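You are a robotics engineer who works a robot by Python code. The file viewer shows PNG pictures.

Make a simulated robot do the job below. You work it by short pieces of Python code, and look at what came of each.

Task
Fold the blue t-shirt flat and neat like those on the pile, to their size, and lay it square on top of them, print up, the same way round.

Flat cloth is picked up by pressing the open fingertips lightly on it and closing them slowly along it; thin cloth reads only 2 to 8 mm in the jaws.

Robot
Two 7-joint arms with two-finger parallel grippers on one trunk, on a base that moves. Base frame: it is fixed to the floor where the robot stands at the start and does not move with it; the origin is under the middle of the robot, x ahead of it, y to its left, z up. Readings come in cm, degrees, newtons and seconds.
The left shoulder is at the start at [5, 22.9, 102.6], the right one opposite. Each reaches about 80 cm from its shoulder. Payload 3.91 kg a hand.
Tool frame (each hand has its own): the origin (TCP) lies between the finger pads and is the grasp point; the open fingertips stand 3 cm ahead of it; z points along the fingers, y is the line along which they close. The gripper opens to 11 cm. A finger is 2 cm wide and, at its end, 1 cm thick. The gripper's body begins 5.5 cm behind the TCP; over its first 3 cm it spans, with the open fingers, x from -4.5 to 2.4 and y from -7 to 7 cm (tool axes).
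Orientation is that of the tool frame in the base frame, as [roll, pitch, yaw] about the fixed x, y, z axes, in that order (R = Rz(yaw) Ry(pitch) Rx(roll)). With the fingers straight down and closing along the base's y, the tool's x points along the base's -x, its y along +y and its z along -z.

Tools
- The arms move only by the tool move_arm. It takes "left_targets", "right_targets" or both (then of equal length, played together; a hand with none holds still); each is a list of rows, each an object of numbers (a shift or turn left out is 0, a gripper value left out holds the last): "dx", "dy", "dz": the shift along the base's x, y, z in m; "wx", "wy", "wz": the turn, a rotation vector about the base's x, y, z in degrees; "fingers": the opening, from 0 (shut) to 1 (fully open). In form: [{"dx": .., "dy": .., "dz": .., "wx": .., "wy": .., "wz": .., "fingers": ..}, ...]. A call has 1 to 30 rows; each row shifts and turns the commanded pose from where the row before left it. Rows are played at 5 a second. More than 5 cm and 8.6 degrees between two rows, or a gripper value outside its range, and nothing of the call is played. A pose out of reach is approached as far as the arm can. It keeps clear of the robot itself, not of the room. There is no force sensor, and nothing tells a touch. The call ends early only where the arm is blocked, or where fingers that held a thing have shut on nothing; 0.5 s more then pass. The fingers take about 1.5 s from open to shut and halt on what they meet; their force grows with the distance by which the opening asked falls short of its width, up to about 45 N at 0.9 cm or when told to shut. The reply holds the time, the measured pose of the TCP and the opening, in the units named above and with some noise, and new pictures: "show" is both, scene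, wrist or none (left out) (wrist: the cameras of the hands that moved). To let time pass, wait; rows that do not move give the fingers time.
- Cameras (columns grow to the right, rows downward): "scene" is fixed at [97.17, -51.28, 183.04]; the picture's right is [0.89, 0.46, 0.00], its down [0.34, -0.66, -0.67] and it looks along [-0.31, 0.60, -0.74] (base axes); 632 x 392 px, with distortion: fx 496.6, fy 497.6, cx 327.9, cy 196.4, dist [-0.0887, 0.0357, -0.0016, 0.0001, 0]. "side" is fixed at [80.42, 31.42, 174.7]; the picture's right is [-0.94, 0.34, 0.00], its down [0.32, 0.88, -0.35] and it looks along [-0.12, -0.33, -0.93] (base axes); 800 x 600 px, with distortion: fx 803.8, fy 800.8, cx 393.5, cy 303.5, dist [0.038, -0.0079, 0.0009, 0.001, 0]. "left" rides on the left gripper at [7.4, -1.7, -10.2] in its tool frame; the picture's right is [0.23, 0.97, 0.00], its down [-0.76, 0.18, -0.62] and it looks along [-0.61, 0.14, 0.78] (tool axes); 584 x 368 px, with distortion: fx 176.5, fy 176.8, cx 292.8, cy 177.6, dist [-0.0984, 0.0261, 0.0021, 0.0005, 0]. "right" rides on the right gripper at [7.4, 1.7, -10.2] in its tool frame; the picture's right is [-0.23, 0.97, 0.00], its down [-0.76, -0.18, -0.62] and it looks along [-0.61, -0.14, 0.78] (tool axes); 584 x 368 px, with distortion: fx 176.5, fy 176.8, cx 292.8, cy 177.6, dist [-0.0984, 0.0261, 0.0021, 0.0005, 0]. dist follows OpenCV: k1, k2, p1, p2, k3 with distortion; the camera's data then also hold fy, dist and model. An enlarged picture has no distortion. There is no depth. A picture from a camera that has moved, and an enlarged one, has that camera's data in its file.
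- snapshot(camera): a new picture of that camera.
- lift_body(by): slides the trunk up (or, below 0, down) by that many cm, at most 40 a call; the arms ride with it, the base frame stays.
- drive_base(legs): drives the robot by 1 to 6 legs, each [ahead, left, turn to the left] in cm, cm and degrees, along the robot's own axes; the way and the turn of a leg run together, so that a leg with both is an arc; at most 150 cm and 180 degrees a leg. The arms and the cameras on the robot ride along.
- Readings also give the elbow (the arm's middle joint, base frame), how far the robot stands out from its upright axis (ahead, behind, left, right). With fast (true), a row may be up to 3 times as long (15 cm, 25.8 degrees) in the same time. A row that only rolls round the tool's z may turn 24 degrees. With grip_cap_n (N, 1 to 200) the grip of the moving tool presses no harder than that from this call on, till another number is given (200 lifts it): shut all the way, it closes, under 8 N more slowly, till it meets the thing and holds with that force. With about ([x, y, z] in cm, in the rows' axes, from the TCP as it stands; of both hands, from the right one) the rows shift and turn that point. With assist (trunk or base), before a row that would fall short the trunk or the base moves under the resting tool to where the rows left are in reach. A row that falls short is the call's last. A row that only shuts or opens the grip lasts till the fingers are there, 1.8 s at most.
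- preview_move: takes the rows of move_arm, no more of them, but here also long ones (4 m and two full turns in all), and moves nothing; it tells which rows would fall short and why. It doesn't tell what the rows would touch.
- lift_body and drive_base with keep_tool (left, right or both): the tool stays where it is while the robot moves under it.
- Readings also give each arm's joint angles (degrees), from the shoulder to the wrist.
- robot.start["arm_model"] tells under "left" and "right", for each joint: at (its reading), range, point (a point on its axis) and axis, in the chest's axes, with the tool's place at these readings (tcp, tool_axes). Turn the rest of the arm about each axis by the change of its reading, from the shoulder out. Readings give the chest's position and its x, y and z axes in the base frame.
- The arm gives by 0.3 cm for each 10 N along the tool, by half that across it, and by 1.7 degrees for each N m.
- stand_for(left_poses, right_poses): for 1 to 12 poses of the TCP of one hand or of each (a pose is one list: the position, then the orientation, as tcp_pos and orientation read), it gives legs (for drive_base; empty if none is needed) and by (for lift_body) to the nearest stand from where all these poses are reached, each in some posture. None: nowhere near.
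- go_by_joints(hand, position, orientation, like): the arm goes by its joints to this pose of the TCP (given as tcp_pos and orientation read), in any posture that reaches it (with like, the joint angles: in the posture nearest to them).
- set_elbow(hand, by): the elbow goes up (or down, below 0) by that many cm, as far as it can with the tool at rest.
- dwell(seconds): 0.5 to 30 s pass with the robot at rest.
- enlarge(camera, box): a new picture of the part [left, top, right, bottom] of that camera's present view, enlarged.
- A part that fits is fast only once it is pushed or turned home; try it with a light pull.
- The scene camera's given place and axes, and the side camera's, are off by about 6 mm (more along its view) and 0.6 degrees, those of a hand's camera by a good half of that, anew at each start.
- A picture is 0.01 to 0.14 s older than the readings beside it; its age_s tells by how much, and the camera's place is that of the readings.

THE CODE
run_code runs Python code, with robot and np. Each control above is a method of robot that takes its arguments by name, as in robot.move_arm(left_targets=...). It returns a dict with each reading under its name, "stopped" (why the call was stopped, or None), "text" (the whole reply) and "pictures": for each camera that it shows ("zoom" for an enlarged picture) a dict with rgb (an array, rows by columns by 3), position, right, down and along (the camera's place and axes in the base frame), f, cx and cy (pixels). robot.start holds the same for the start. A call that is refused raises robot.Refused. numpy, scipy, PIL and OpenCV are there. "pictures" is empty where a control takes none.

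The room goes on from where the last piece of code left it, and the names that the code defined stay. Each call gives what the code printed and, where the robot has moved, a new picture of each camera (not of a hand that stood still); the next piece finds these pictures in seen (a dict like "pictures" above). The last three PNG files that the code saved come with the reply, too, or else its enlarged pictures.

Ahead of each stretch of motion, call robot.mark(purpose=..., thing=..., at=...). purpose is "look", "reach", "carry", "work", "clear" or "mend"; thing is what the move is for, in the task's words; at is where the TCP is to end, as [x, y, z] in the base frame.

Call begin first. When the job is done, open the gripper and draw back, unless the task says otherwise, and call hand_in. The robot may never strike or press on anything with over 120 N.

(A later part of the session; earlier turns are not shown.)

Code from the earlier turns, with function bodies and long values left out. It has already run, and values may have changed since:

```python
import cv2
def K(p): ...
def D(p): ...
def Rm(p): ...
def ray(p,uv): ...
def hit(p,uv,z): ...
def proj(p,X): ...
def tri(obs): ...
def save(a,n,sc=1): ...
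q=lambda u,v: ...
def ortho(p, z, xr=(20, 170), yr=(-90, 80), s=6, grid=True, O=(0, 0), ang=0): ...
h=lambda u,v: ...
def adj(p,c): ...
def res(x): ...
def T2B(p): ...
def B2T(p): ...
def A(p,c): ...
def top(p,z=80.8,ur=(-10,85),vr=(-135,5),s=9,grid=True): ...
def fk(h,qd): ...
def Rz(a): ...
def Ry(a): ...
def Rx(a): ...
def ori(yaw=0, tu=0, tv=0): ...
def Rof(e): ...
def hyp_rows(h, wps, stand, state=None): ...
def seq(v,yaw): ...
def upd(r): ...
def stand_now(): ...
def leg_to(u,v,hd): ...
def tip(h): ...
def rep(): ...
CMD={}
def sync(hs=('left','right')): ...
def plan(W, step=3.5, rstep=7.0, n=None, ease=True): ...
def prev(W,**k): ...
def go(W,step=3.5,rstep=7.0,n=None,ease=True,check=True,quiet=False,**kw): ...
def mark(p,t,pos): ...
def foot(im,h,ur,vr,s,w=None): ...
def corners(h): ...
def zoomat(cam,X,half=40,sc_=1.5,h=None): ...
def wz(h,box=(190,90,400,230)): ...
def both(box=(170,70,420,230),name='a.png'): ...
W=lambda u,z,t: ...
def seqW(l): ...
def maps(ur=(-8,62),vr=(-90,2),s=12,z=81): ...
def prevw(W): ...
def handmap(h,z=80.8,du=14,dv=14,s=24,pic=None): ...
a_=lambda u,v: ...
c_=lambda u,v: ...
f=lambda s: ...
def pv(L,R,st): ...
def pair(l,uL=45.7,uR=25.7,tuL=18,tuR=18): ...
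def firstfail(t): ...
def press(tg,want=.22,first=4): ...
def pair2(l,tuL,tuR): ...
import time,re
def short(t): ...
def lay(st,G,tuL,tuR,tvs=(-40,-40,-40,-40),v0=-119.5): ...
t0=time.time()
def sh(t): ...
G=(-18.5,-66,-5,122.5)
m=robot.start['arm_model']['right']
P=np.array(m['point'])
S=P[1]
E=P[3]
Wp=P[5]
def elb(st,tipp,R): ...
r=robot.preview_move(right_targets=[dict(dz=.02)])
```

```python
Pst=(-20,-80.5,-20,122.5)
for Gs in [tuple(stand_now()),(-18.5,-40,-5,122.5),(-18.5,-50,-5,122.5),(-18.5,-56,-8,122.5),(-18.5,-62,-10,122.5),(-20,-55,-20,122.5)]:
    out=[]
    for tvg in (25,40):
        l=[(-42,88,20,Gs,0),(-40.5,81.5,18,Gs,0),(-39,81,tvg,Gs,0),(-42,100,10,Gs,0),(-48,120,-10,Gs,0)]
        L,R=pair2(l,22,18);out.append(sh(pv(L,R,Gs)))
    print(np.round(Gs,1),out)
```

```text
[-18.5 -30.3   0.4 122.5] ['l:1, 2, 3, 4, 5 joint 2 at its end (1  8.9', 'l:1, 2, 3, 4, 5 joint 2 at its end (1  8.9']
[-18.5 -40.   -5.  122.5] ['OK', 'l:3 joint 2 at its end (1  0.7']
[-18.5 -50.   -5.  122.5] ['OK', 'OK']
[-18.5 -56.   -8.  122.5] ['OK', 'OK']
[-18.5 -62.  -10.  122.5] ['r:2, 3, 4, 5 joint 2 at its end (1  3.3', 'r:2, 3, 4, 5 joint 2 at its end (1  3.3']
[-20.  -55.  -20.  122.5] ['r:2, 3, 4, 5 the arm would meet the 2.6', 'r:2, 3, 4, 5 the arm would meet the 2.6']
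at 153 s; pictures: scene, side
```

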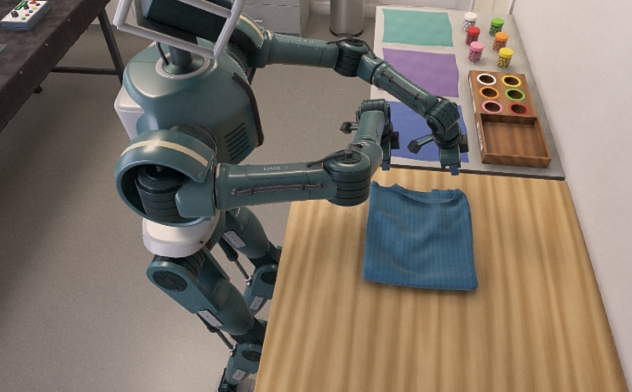

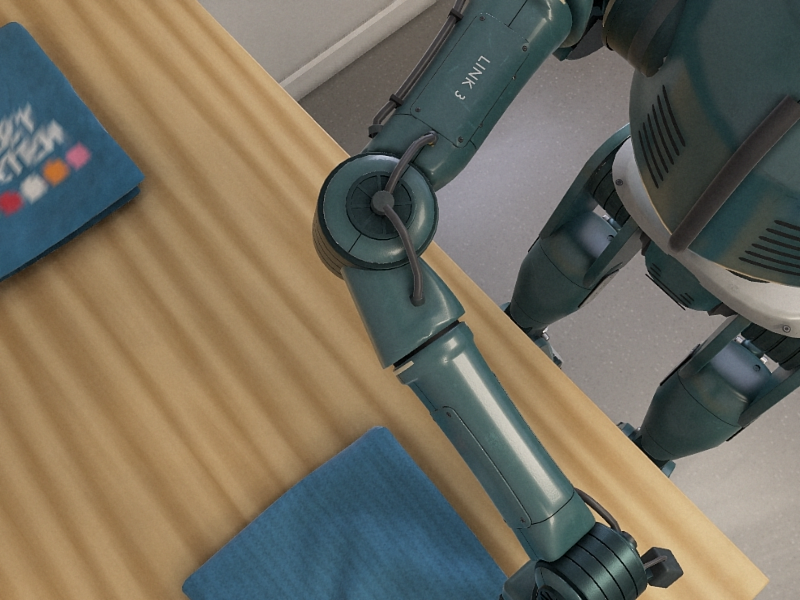

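```python
mark('reach','the fold of the blue t-shirt',[44.3,-40.5,85.5])
upd(robot.drive_base(legs=[leg_to(-18.5,-53,-6)]));sync();rep()
W={'left':[([44.3,-41.0,85.5],ori(0,22,20),.36)],'right':[([26.2,-40.6,85.5],ori(0,18,20),.36)]}
go(W)
a,b=both()
```

```text
t 155.9 stopped None stand [-18.56 -52.99  -5.8  122.51] [64.0, 30.0, 41.0, 30.0]
left tip [ 45.71 -40.68  91.99] z [ 0.35  0.16 -0.92] y [0.1  0.97 0.21] grip 2.12 q [72.3, 24.9, -79.0, 70.5, 52.0, -82.4, 44.0] elbow [ 17.49 -22.34 114.12]
right tip [ 27.78 -39.2   91.99] z [ 0.23  0.22 -0.95] y [0.11 0.96 0.25] grip 2.23 q [87.5, -10.6, -105.6, 73.4, -100.3, 60.1, -89.3] elbow [ 14.67 -71.89 120.59]
t 156.8 stopped None stand [-18.59 -52.98  -5.8  122.51] [62.0, 30.0, 38.0, 30.0]
left tip [ 44.24 -41.    85.56] z [ 0.38  0.32 -0.87] y [-0.    0.94  0.34] grip 3.92 q [66.9, 19.1, -84.4, 66.1, 41.2, -82.6, 54.7] elbow [ 17.15 -25.46 110.91]
right tip [ 26.2  -40.59  85.49] z [ 0.31  0.33 -0.89] y [-0.    0.94  0.35] grip 3.92 q [81.5, -5.0, -113.3, 82.1, -118.1, 46.9, -80.4] elbow [ 14.57 -74.92 117.2 ]
left err [-0.06  0.    0.06]
right err [-0.    0.01 -0.01]
at 157 s; pictures: scene, right, left, side, a.png
```

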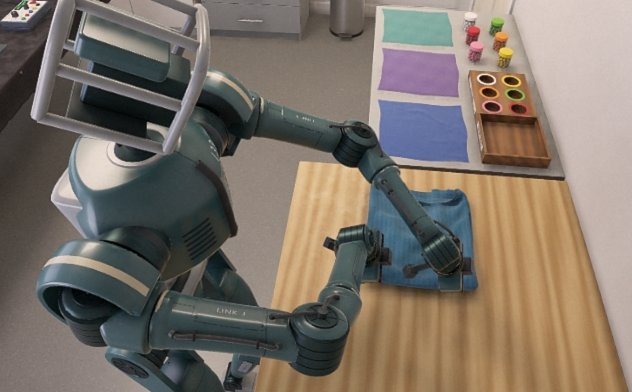

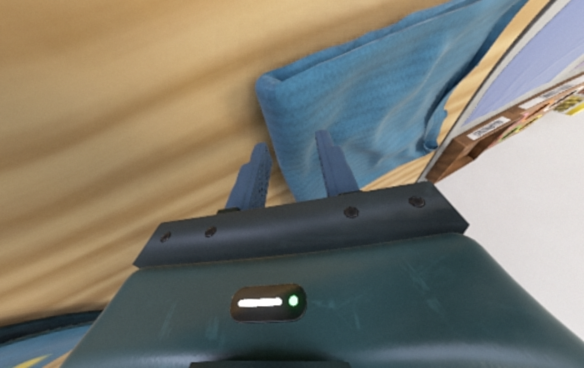

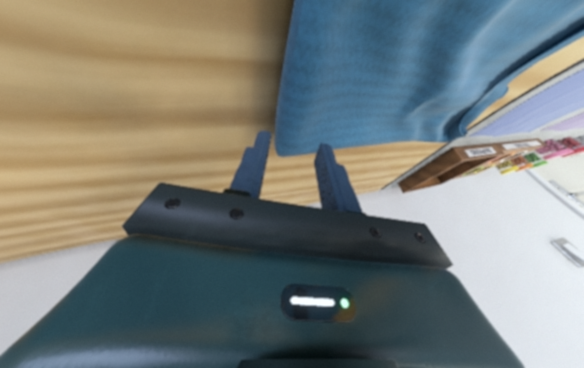

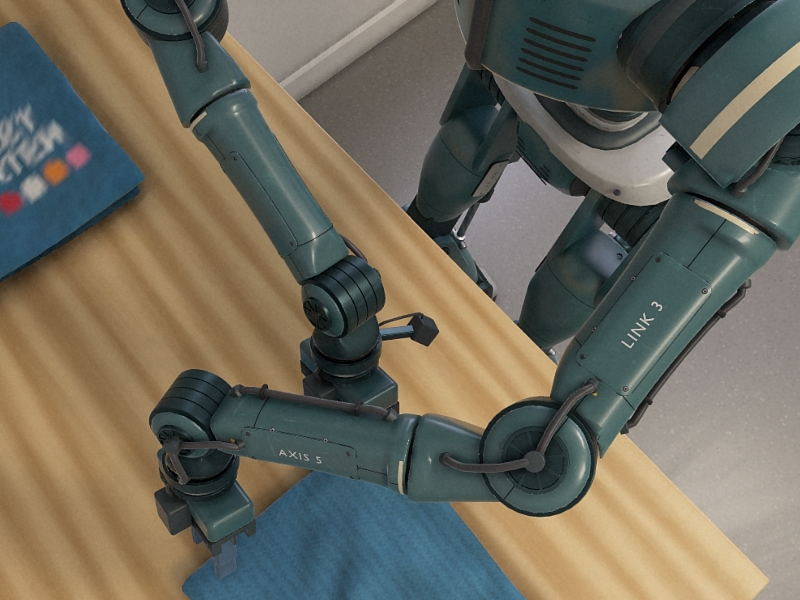

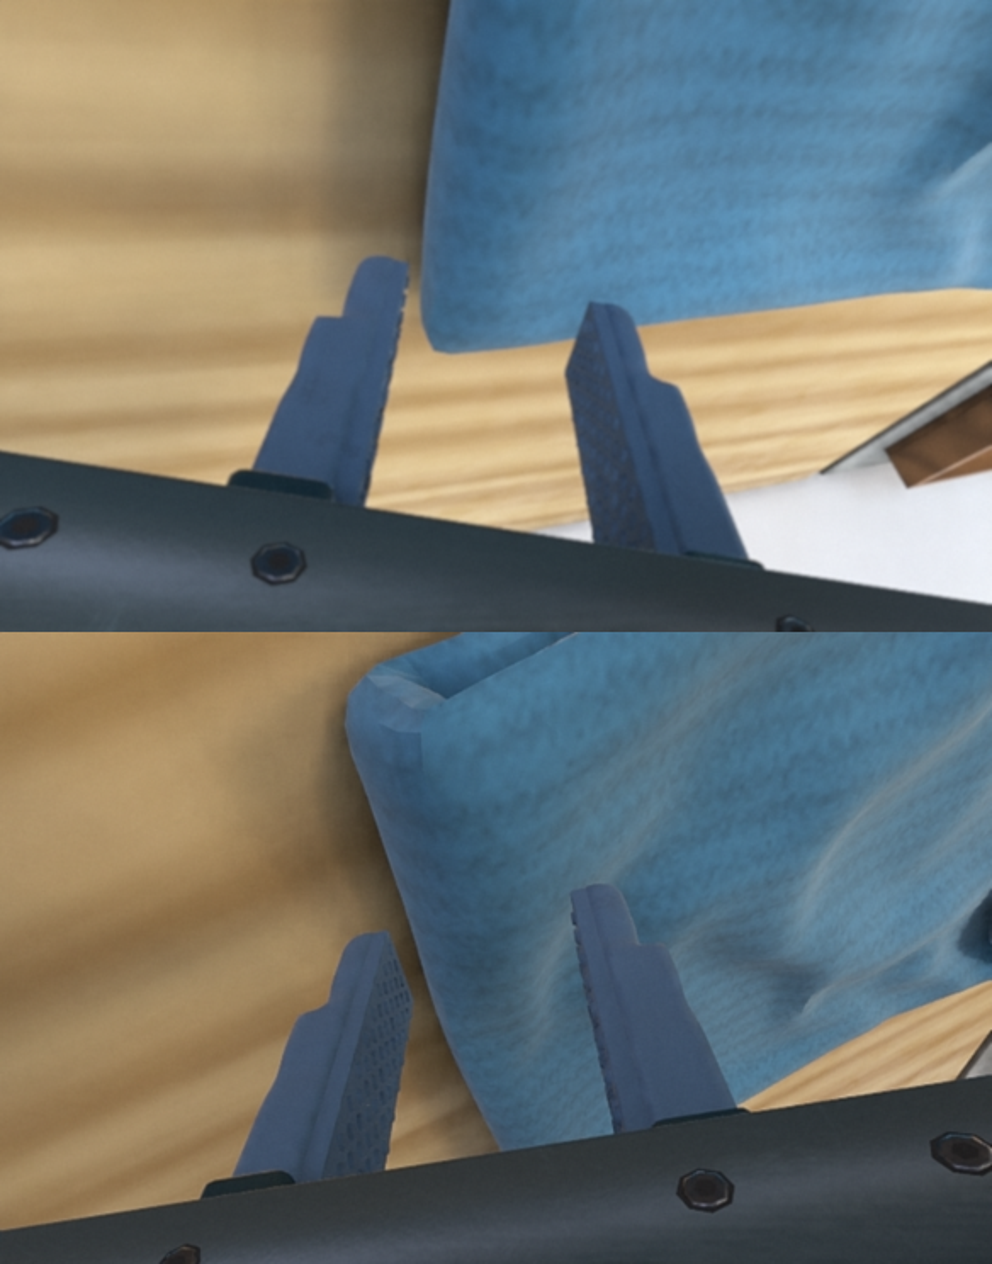

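```python
ims=[]
for h in('left','right'):
    z=wz(h,(150,10,450,230))
    ims.append(handmap(h,z=81.6,du=9,dv=9,s=32,pic=z))
save(np.hstack(ims),'a.png')
z=wz('right',(235,50,335,115));save(z['rgb'],'b.png',1.6)
```

```text
at 157 s; pictures: a.png, b.png
```

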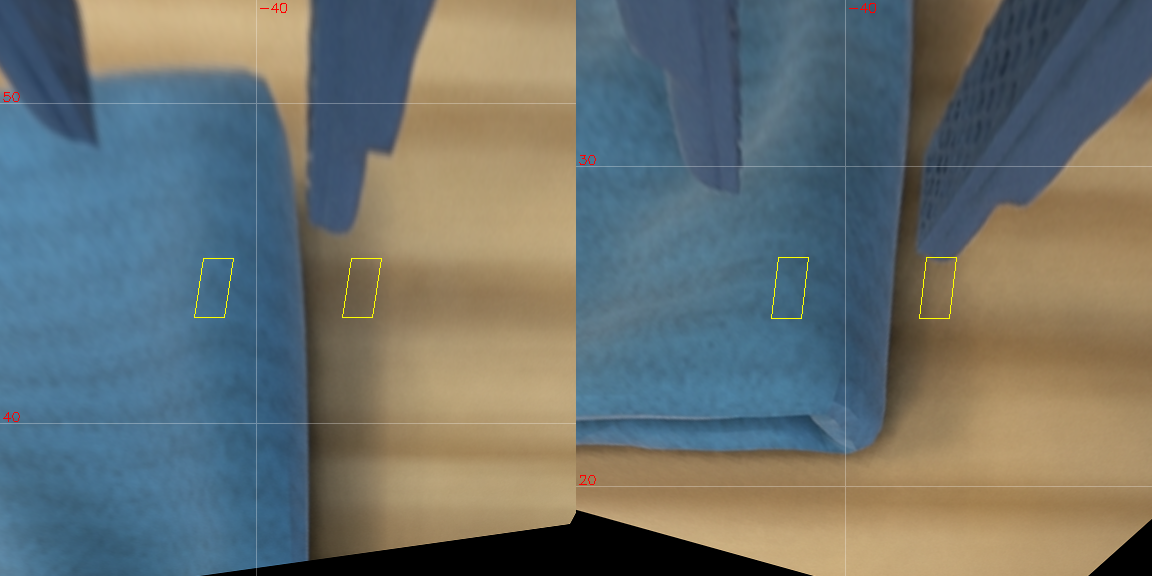

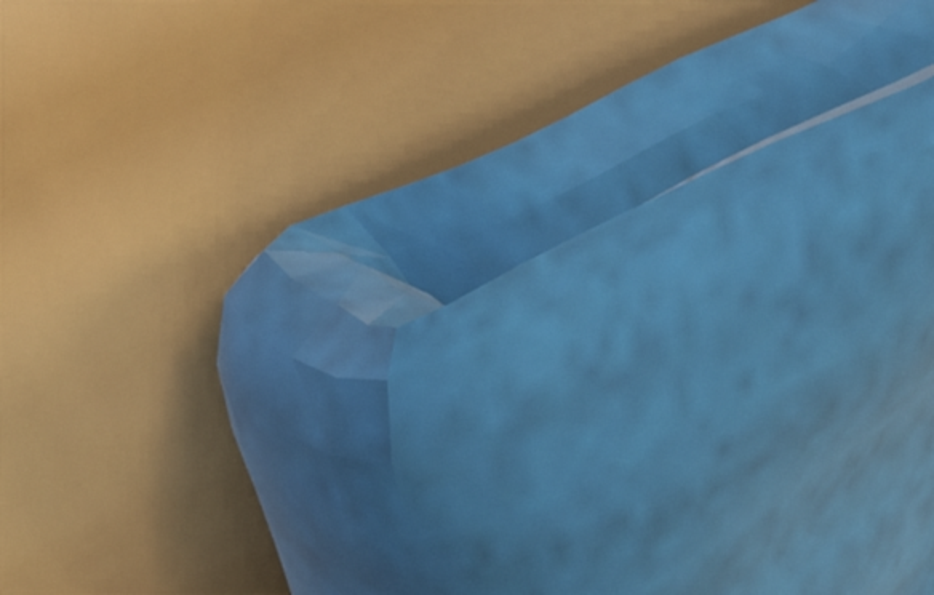

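```python
TU={'left':22,'right':18};UU={'left':44.3,'right':26.2}
def cpos(h,w,th,vU=-38.25,zt=80.05):
    t=np.radians(th);return [UU[h],vU-w/2*np.cos(t),zt+(w/2+1)*np.sin(t)+np.sin(np.radians(TU[h]))*np.cos(t)-0.1]
mark('reach','the fold of the blue t-shirt',cpos('left',3.9,20))
W={h:[(np.array(cpos(h,3.9,20))+[0,-.3,1.6],None),(cpos(h,3.9,20),None)] for h in UU}
go(W,n=4)
a,b=both()
```

```text
t 158.0 stopped None stand [-18.63 -52.99  -5.8  122.52] [62.0, 30.0, 37.0, 30.0]
left tip [ 44.29 -40.15  81.54] z [ 0.38  0.32 -0.87] y [-0.    0.94  0.34] grip 3.92 q [63.3, 18.0, -85.0, 61.1, 39.0, -77.3, 54.3] elbow [ 16.44 -25.93 109.21]
right tip [ 26.12 -40.06  81.27] z [ 0.31  0.33 -0.89] y [-0.    0.94  0.34] grip 3.92 q [76.2, -7.6, -115.9, 75.8, -121.1, 43.8, -80.7] elbow [ 13.82 -73.58 114.39]
left err [-0.01 -0.06  0.22]
right err [-0.08  0.02  0.03]
at 158 s; pictures: scene, right, left, side, a.png
```

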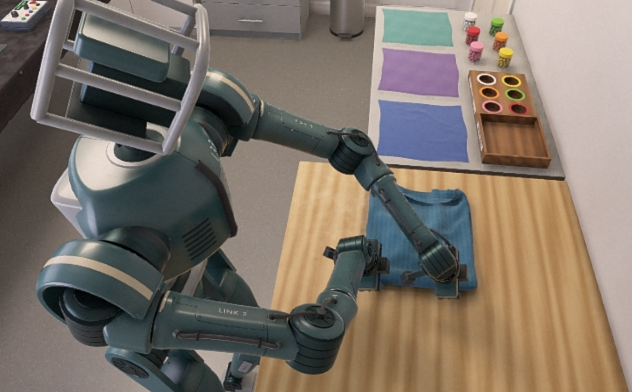

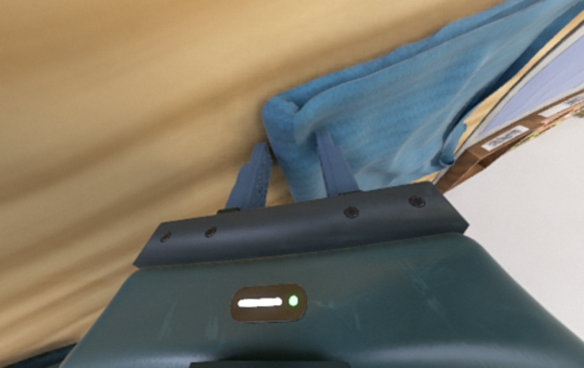

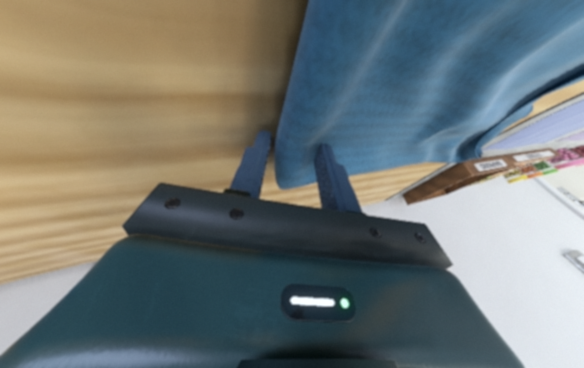

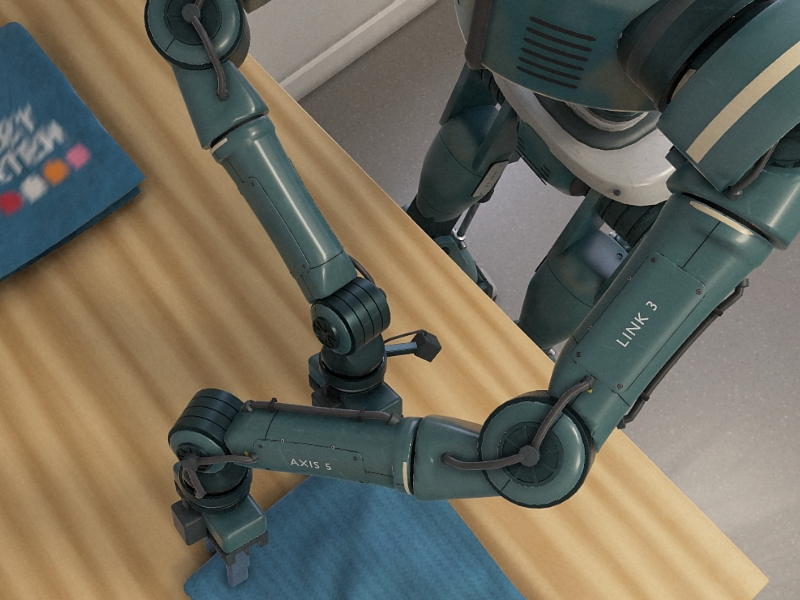

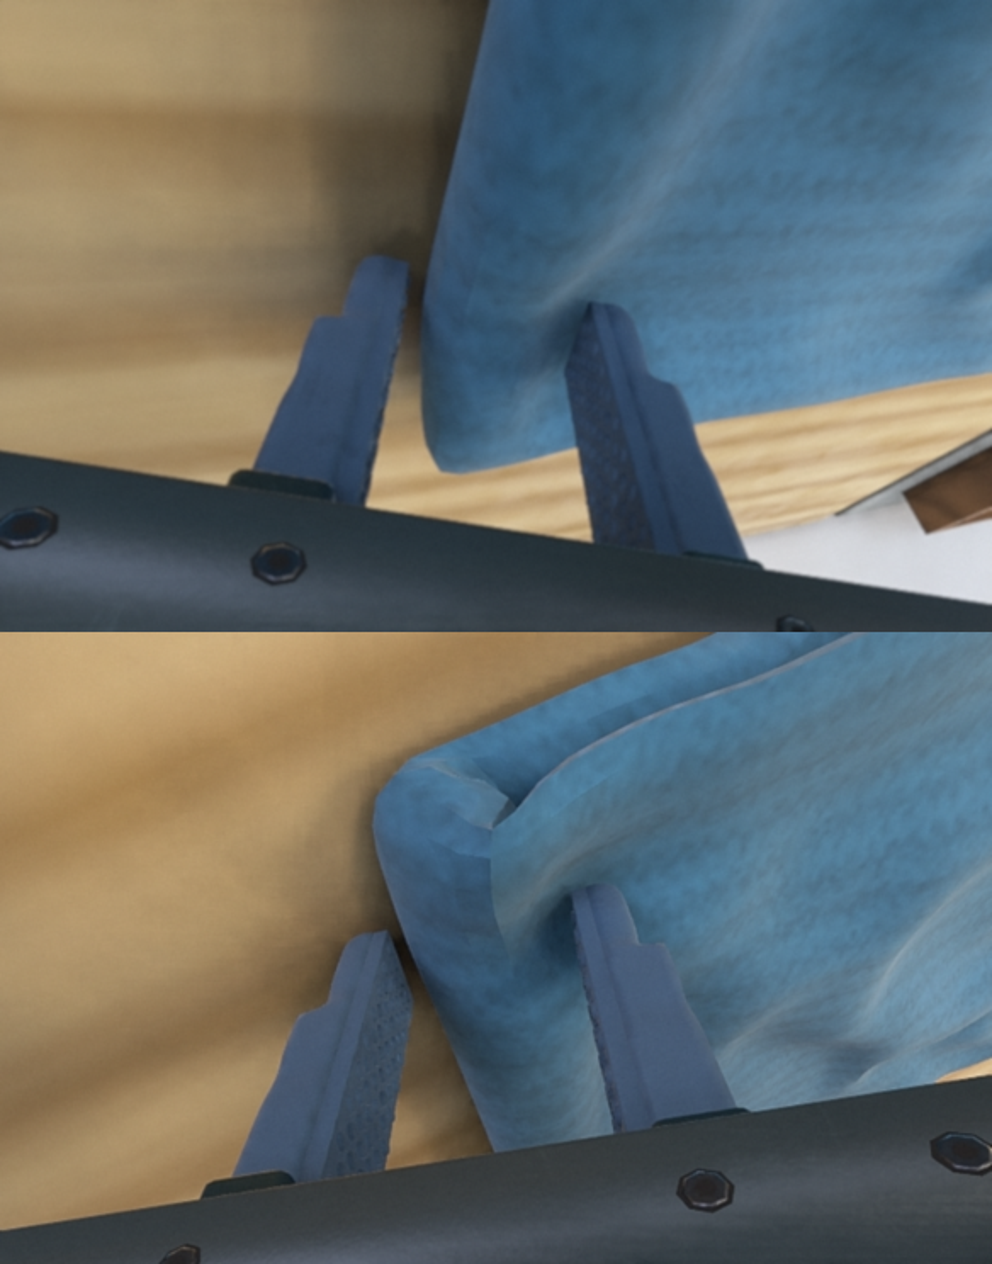

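```python
ZT={'left':80.2,'right':79.95}
mark('reach','the fold of the blue t-shirt',cpos('left',.7,38))
W={h:[(cpos(h,w,th,zt=ZT[h]),ori(0,TU[h],th),w/11+.003) for w,th in[(3.3,23.5),(2.7,27),(2.1,31)]] for h in UU}
go(W,n=4,ease=False)
a,b=both()
```

```text
t 159.8 stopped None stand [-18.62 -53.01  -5.8  122.49] [62.0, 30.0, 34.0, 30.0]
left tip [ 44.26 -39.18  81.58] z [ 0.38  0.48 -0.79] y [-0.    0.86  0.51] grip 2.12 q [64.8, 12.6, -90.9, 54.8, 36.2, -82.4, 54.0] elbow [ 16.89 -28.87 109.39]
right tip [ 26.18 -39.16  81.24] z [ 0.31  0.49 -0.82] y [-0.    0.86  0.51] grip 2.16 q [72.6, -2.5, -113.9, 77.8, -127.8, 33.9, -77.6] elbow [ 13.42 -76.22 112.51]
left err [-0.04 -0.03  0.1 ]
right err [-0.02 -0.01  0.07]
at 160 s; pictures: scene, right, left, side, a.png
```

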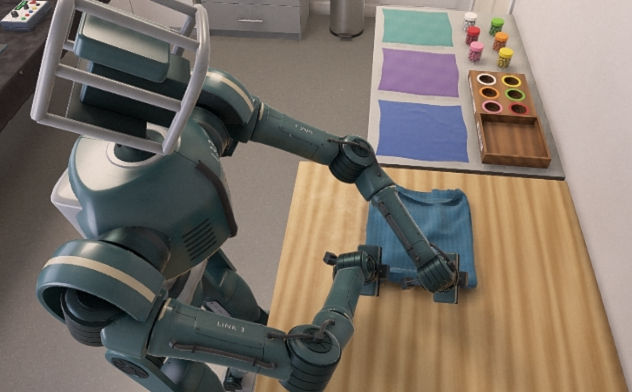

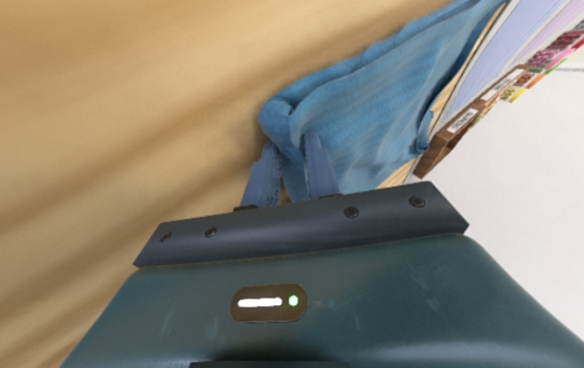

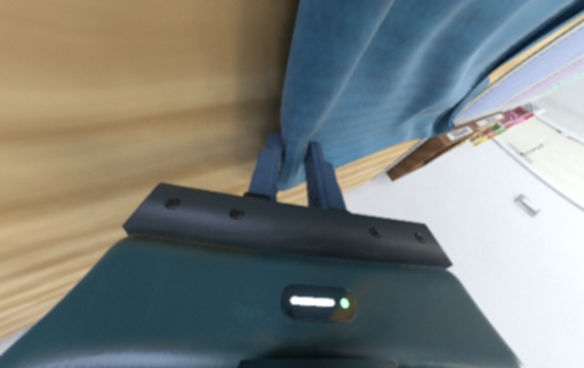

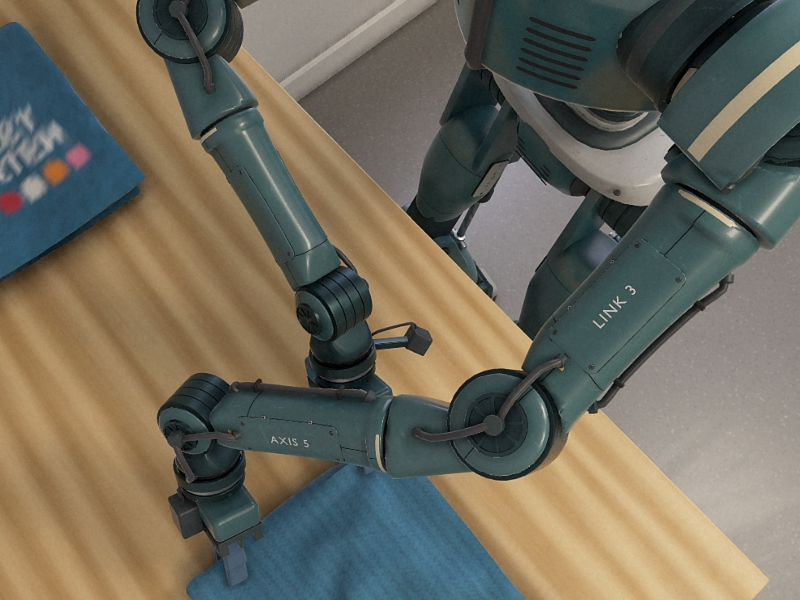

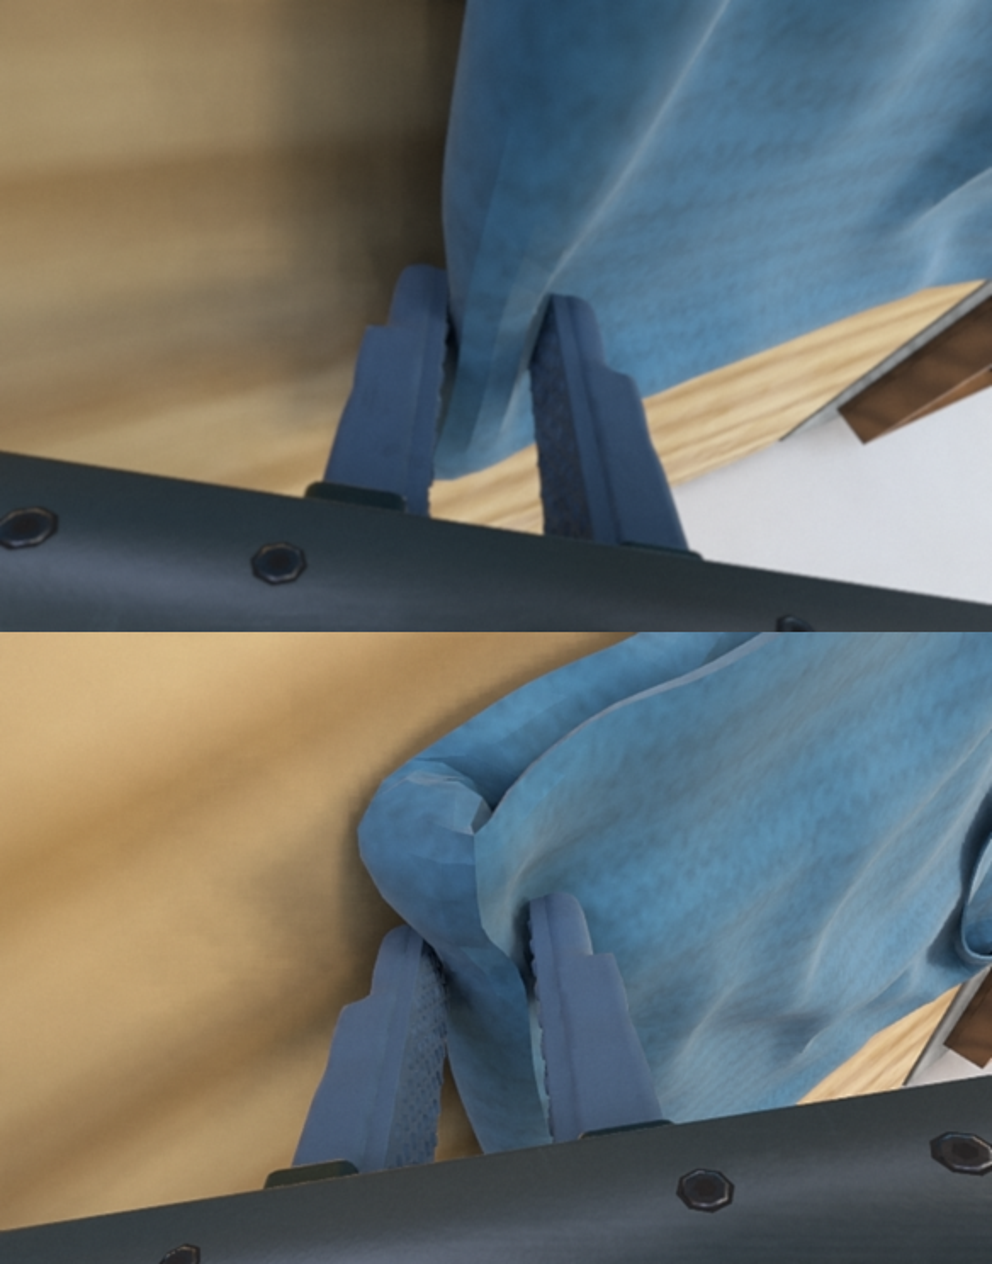

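```python
o={h+'_targets':[] for h in UU}
W={h:[(cpos(h,1.5,33,zt=ZT[h]),ori(0,TU[h],33),1.5/11)] for h in UU}
o1,e1=plan(W,n=1,ease=False);keep={h:list(CMD[h]) for h in UU};CMD.update(e1)
W={h:[(np.array(cpos(h,.9,35,zt=ZT[h]))+[0,0,.05],ori(0,TU[h],35),0)] for h in UU}
o2,e2=plan(W,n=1,ease=False);CMD.update(keep)
o={k:o1[k]+o2[k]+[dict(fingers=0.),dict(fingers=0.)] for k in o1}
r=upd(robot.move_arm(**o));CMD.update(e2);rep()
for h in UU: print(h,tip(h)[0]-CMD[h][0])
a,b=both()
```

```text
t 161.0 stopped None stand [-18.67 -53.03  -5.8  122.49] [62.0, 30.0, 33.0, 30.0]
left tip [ 44.33 -38.71  81.61] z [ 0.38  0.53 -0.76] y [-0.    0.82  0.58] grip 0.72 q [64.7, 10.3, -92.4, 51.4, 34.9, -84.0, 52.9] elbow [ 16.87 -30.04 109.29]
right tip [ 26.15 -38.65  81.16] z [ 0.31  0.55 -0.78] y [-0.01  0.82  0.57] grip 0.68 q [70.5, -1.1, -112.9, 77.6, -130.7, 30.1, -76.7] elbow [ 13.02 -76.91 111.4 ]
left [ 0.03 -0.09  0.32]
right [-0.05 -0.03  0.17]
at 161 s; pictures: scene, right, left, side, a.png
```

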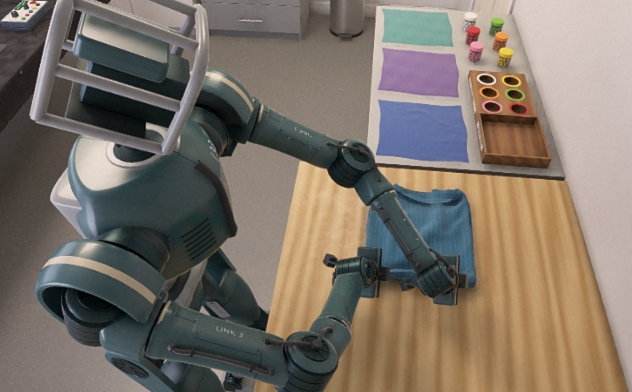

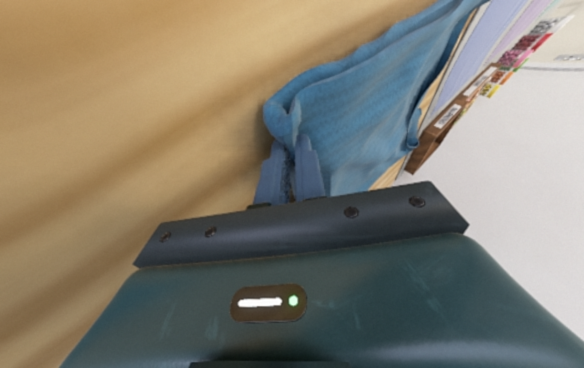

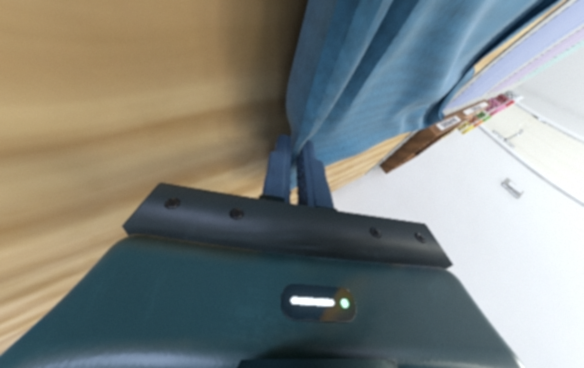

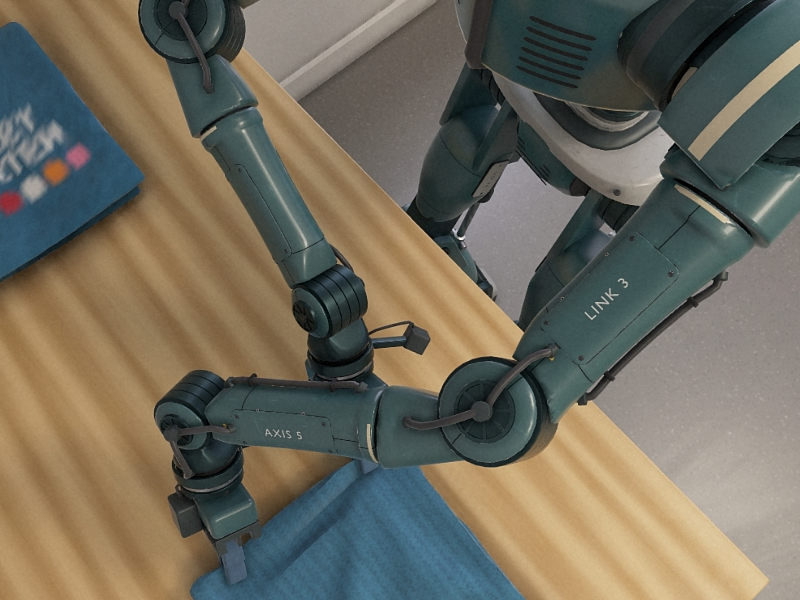

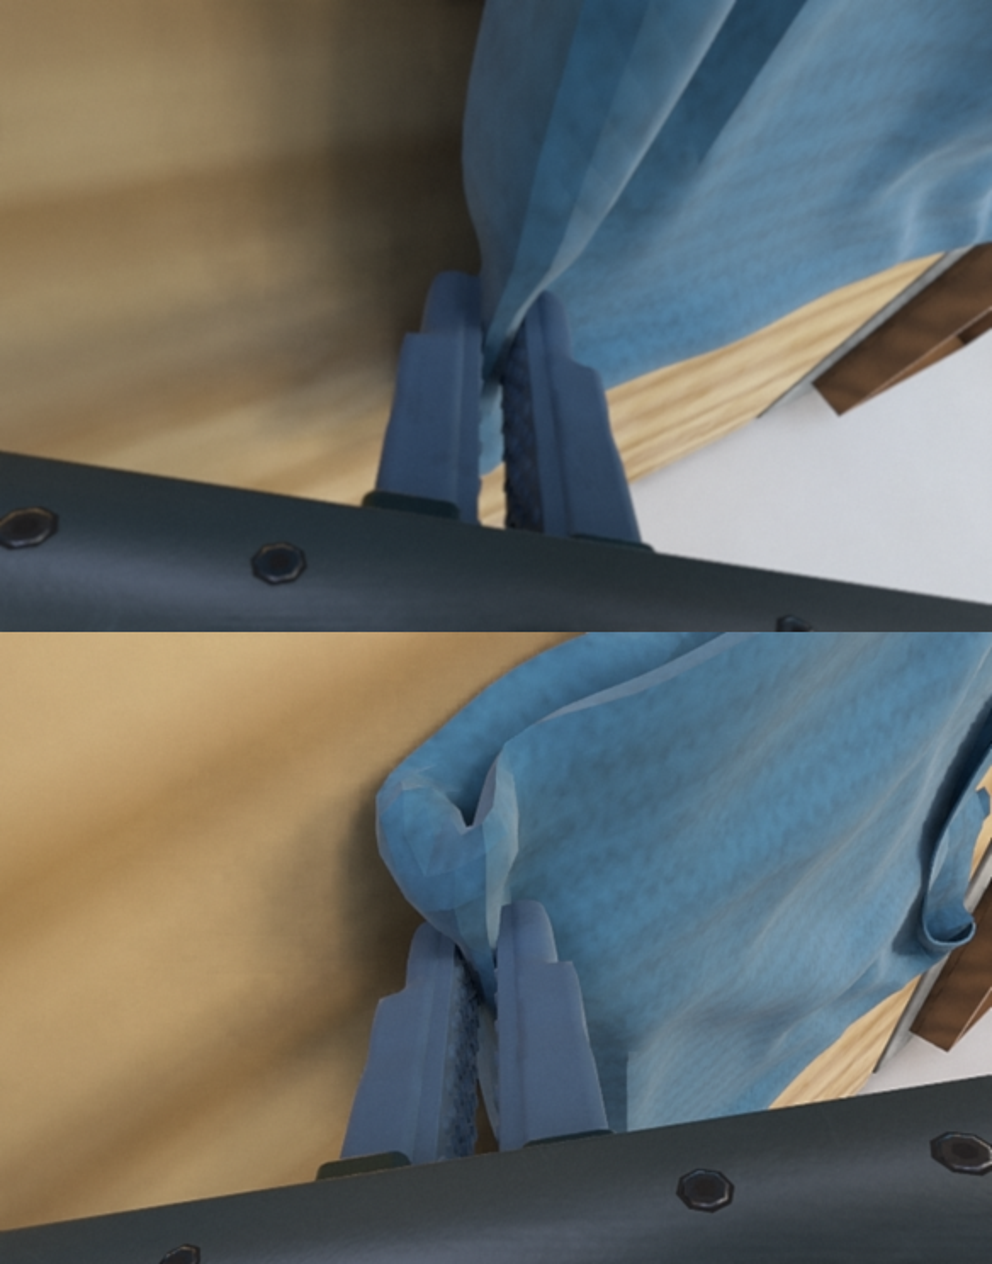

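```python
def pw(l,du=0,f=None):
    return {h:[([UU[h]+(x[3] if len(x)>3 else du),x[0],x[1]],ori(0,TU[h],x[2]),f) for x in l] for h in UU}
mark('carry','blue t-shirt',[45.4,-86,86])
go(pw([(-38.7,84,35),(-39.5,96,30)]),step=3)
a,b=both((120,20,470,240))
```

```text
t 163.0 stopped None stand [-18.57 -53.    -5.8  122.7 ] [62.0, 30.0, 38.0, 30.0]
left tip [ 44.29 -39.42  95.99] z [ 0.37  0.46 -0.81] y [0.   0.87 0.5 ] grip 0.68 q [76.7, 19.8, -85.1, 72.1, 43.5, -98.2, 50.5] elbow [ 18.64 -25.15 116.  ]
right tip [ 26.18 -39.49  96.01] z [ 0.31  0.48 -0.82] y [0.   0.86 0.5 ] grip 0.68 q [89.7, 1.9, -105.4, 93.1, -113.6, 45.5, -78.0] elbow [ 14.95 -78.72 122.  ]
left err [-0.01  0.08 -0.01]
right err [-0.02  0.01  0.01]
at 163 s; pictures: scene, right, left, side, a.png
```

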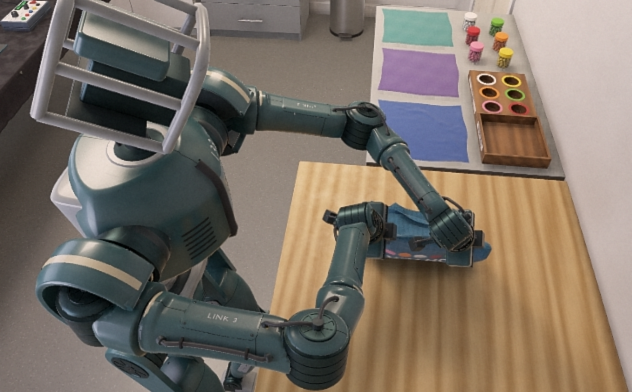

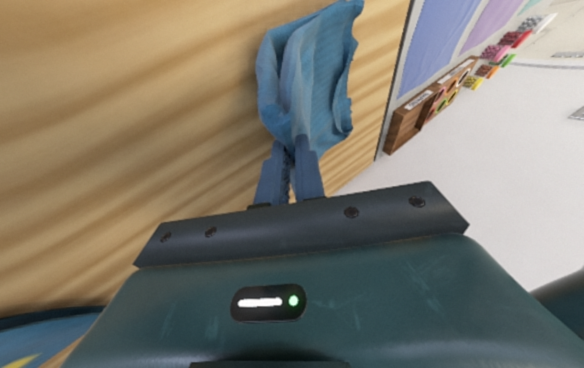

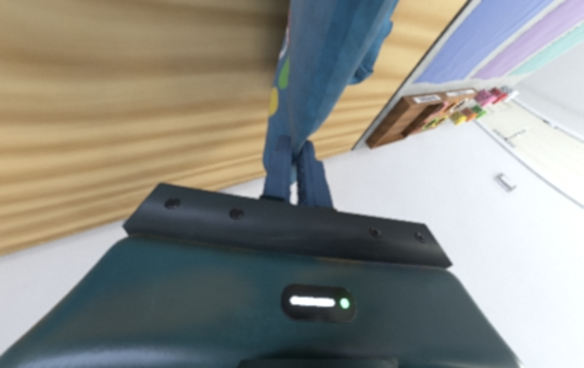

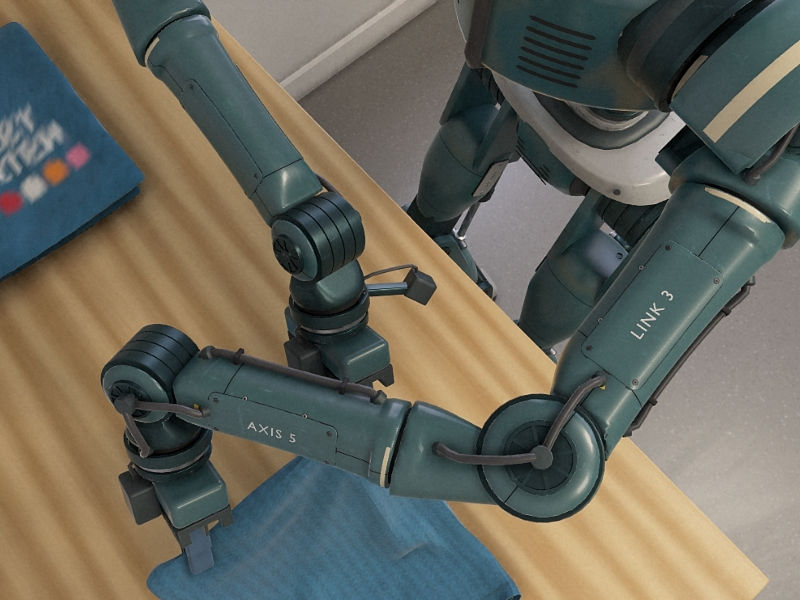

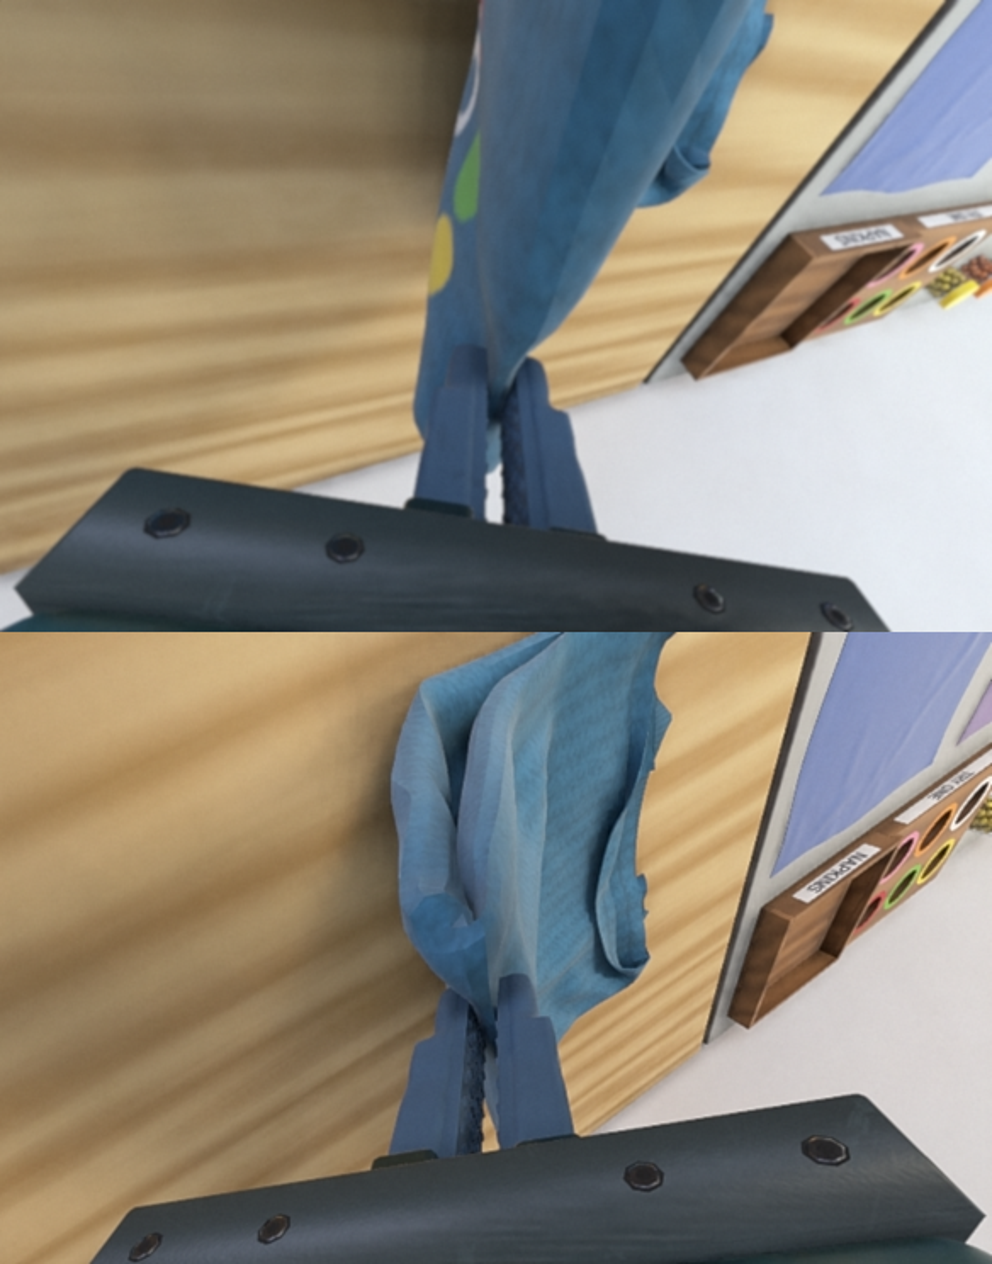

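```python
go(pw([(-42,108,15),(-47,117,0),(-52,122,-10)]),step=3)
a,b=both((120,0,470,220))
z=robot.enlarge(camera='scene',box=[330,150,600,392])['pictures']['zoom'];save(z['rgb'],'b.png',1.5)
```

```text
t 166.9 stopped None stand [-18.58 -53.02  -5.8  122.49] [63.0, 30.0, 35.0, 30.0]
left tip [ 44.26 -52.04 122.  ] z [ 0.37 -0.16 -0.91] y [ 0.    0.98 -0.17] grip 0.68 q [95.0, 12.4, -56.7, 62.7, 65.4, -101.5, 51.2] elbow [ 19.54 -28.94 126.3 ]
right tip [ 26.18 -52.   122.01] z [ 0.31 -0.16 -0.94] y [ 0.    0.99 -0.17] grip 0.65 q [123.2, -0.4, -91.5, 80.0, -77.2, 98.2, -108.6] elbow [ 10.06 -76.84 139.4 ]
left err [-0.04 -0.04 -0.  ]
right err [-0.02 -0.    0.01]
at 168 s; pictures: scene, right, left, side, a.png, b.png
```

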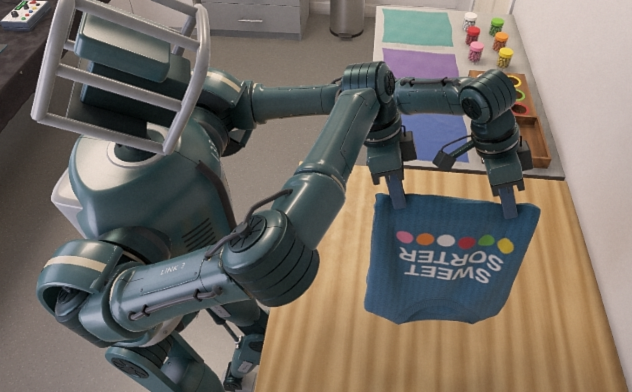

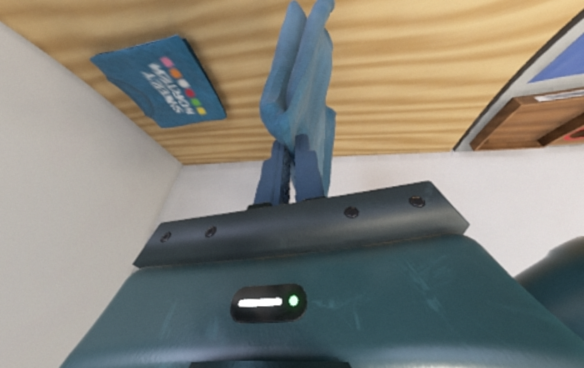

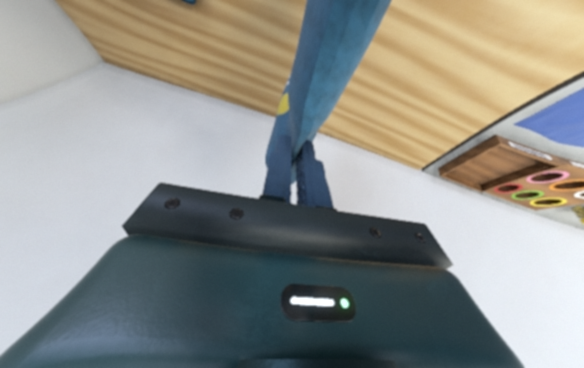

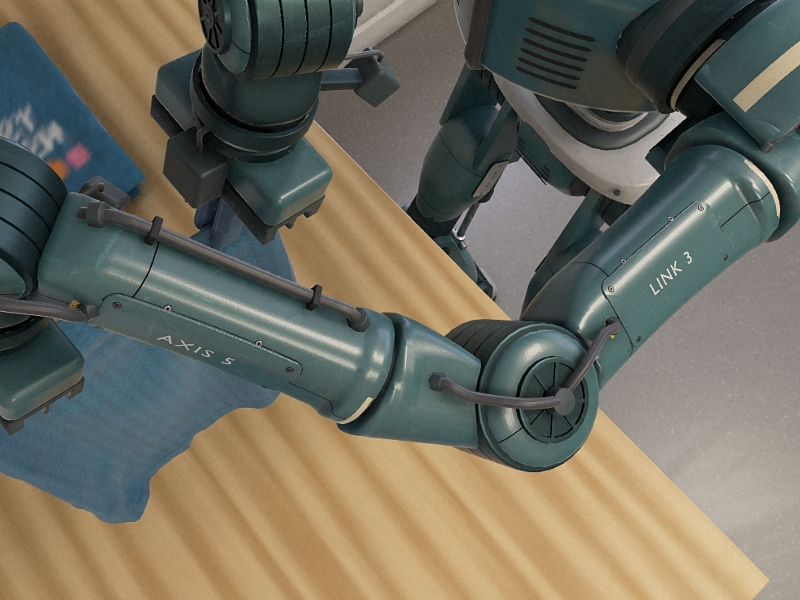

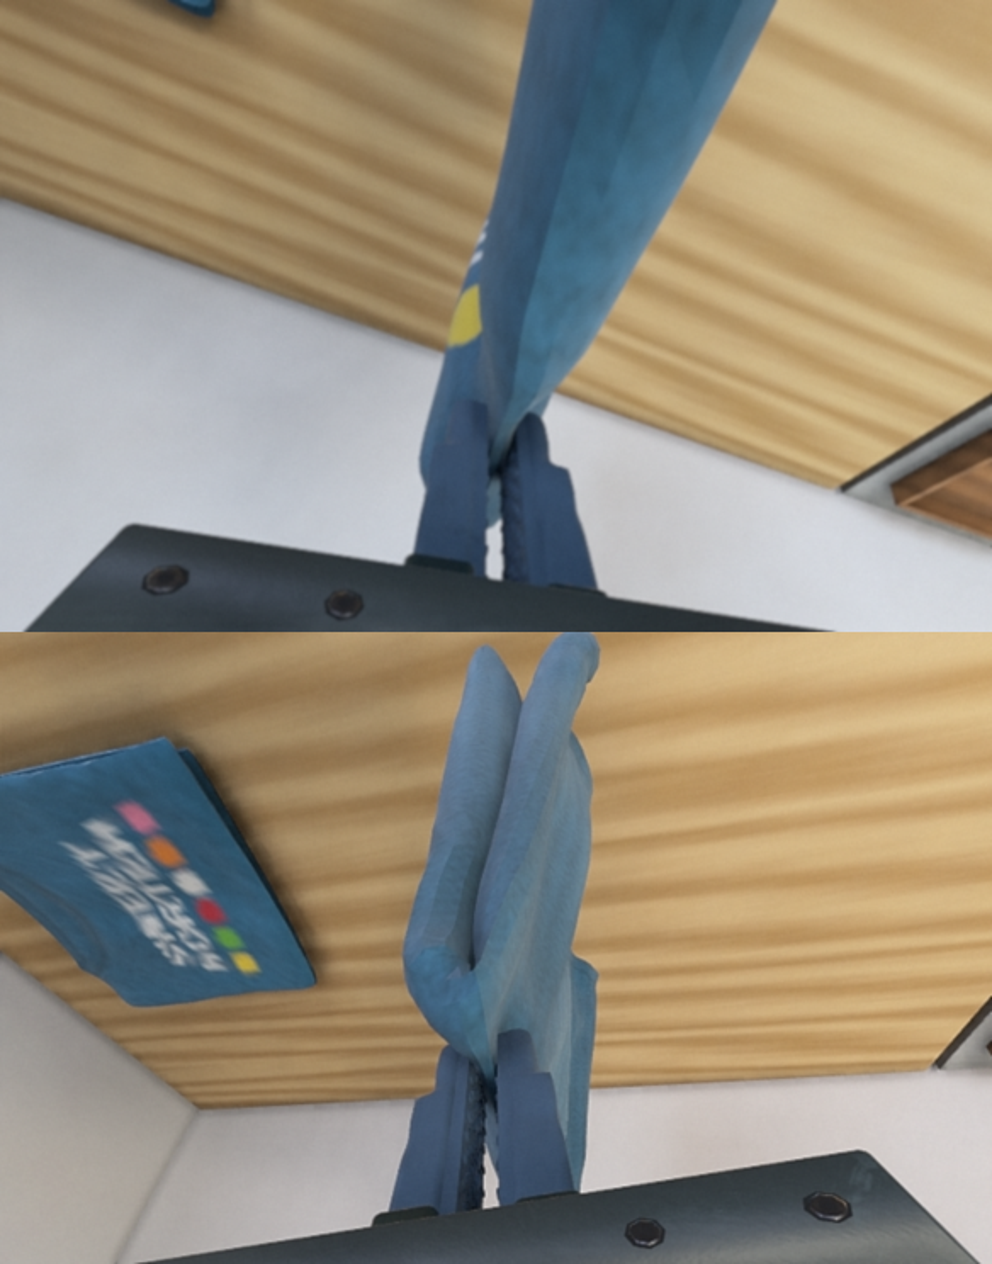

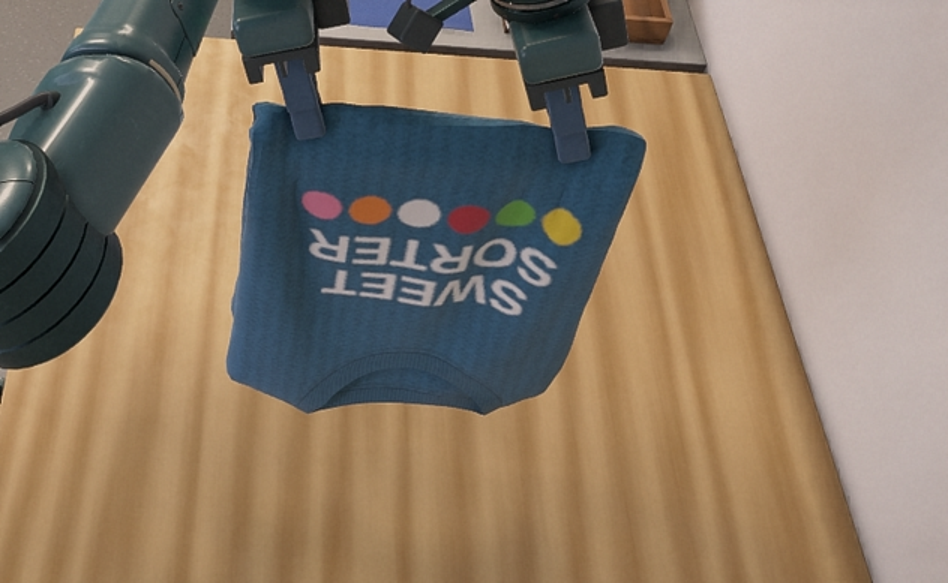

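```python
zs=A(robot.enlarge(camera='scene',box=[330,150,600,392])['pictures']['zoom'],'scene')
def vplane(pic,v,ur,zr,s):
    us=np.arange(ur[0],ur[1],1/s);zz=np.arange(zr[1],zr[0],-1/s);U,Z=np.meshgrid(us,zz)
    X=np.stack([U.ravel(),np.full(U.size,v),Z.ravel()],1)
    o=T2B([0,0,0]);M=np.array([T2B([1,0,0])-o,T2B([0,1,0])-o,T2B([0,0,1])-o])
    q=proj(pic,X@M+o).astype(np.float32)
    im=cv2.remap(pic['rgb'],q[:,0].reshape(U.shape),q[:,1].reshape(U.shape),cv2.INTER_CUBIC)
    for u in range(int(np.ceil(ur[0]/5)*5),ur[1],5):
        x=int((u-ur[0])*s);cv2.line(im,(x,0),(x,im.shape[0]),(255,255,255),1);cv2.putText(im,str(u),(x+2,12),0,.45,(255,0,0),1)
    for z in range(int(np.ceil(zr[0]/5)*5),zr[1],5):
        y=int((zr[1]-z)*s);cv2.line(im,(0,y),(im.shape[1],y),(255,255,255),1);cv2.putText(im,str(z),(2,y-2),0,.45,(255,0,0),1)
    return im
save(vplane(zs,-52.5,(14,56),(82,128),18),'a.png')
zr=wz('right',(70,10,250,145));save(top(zr,84,(15,58),(-125,-78),18),'b.png')
zsd=A(robot.snapshot(camera='side')['pictures']['side'],'side');save(vplane(zsd,-50.5,(14,56),(82,128),18),'c.png')
```

```text
at 173 s; pictures: a.png, b.png, c.png
```

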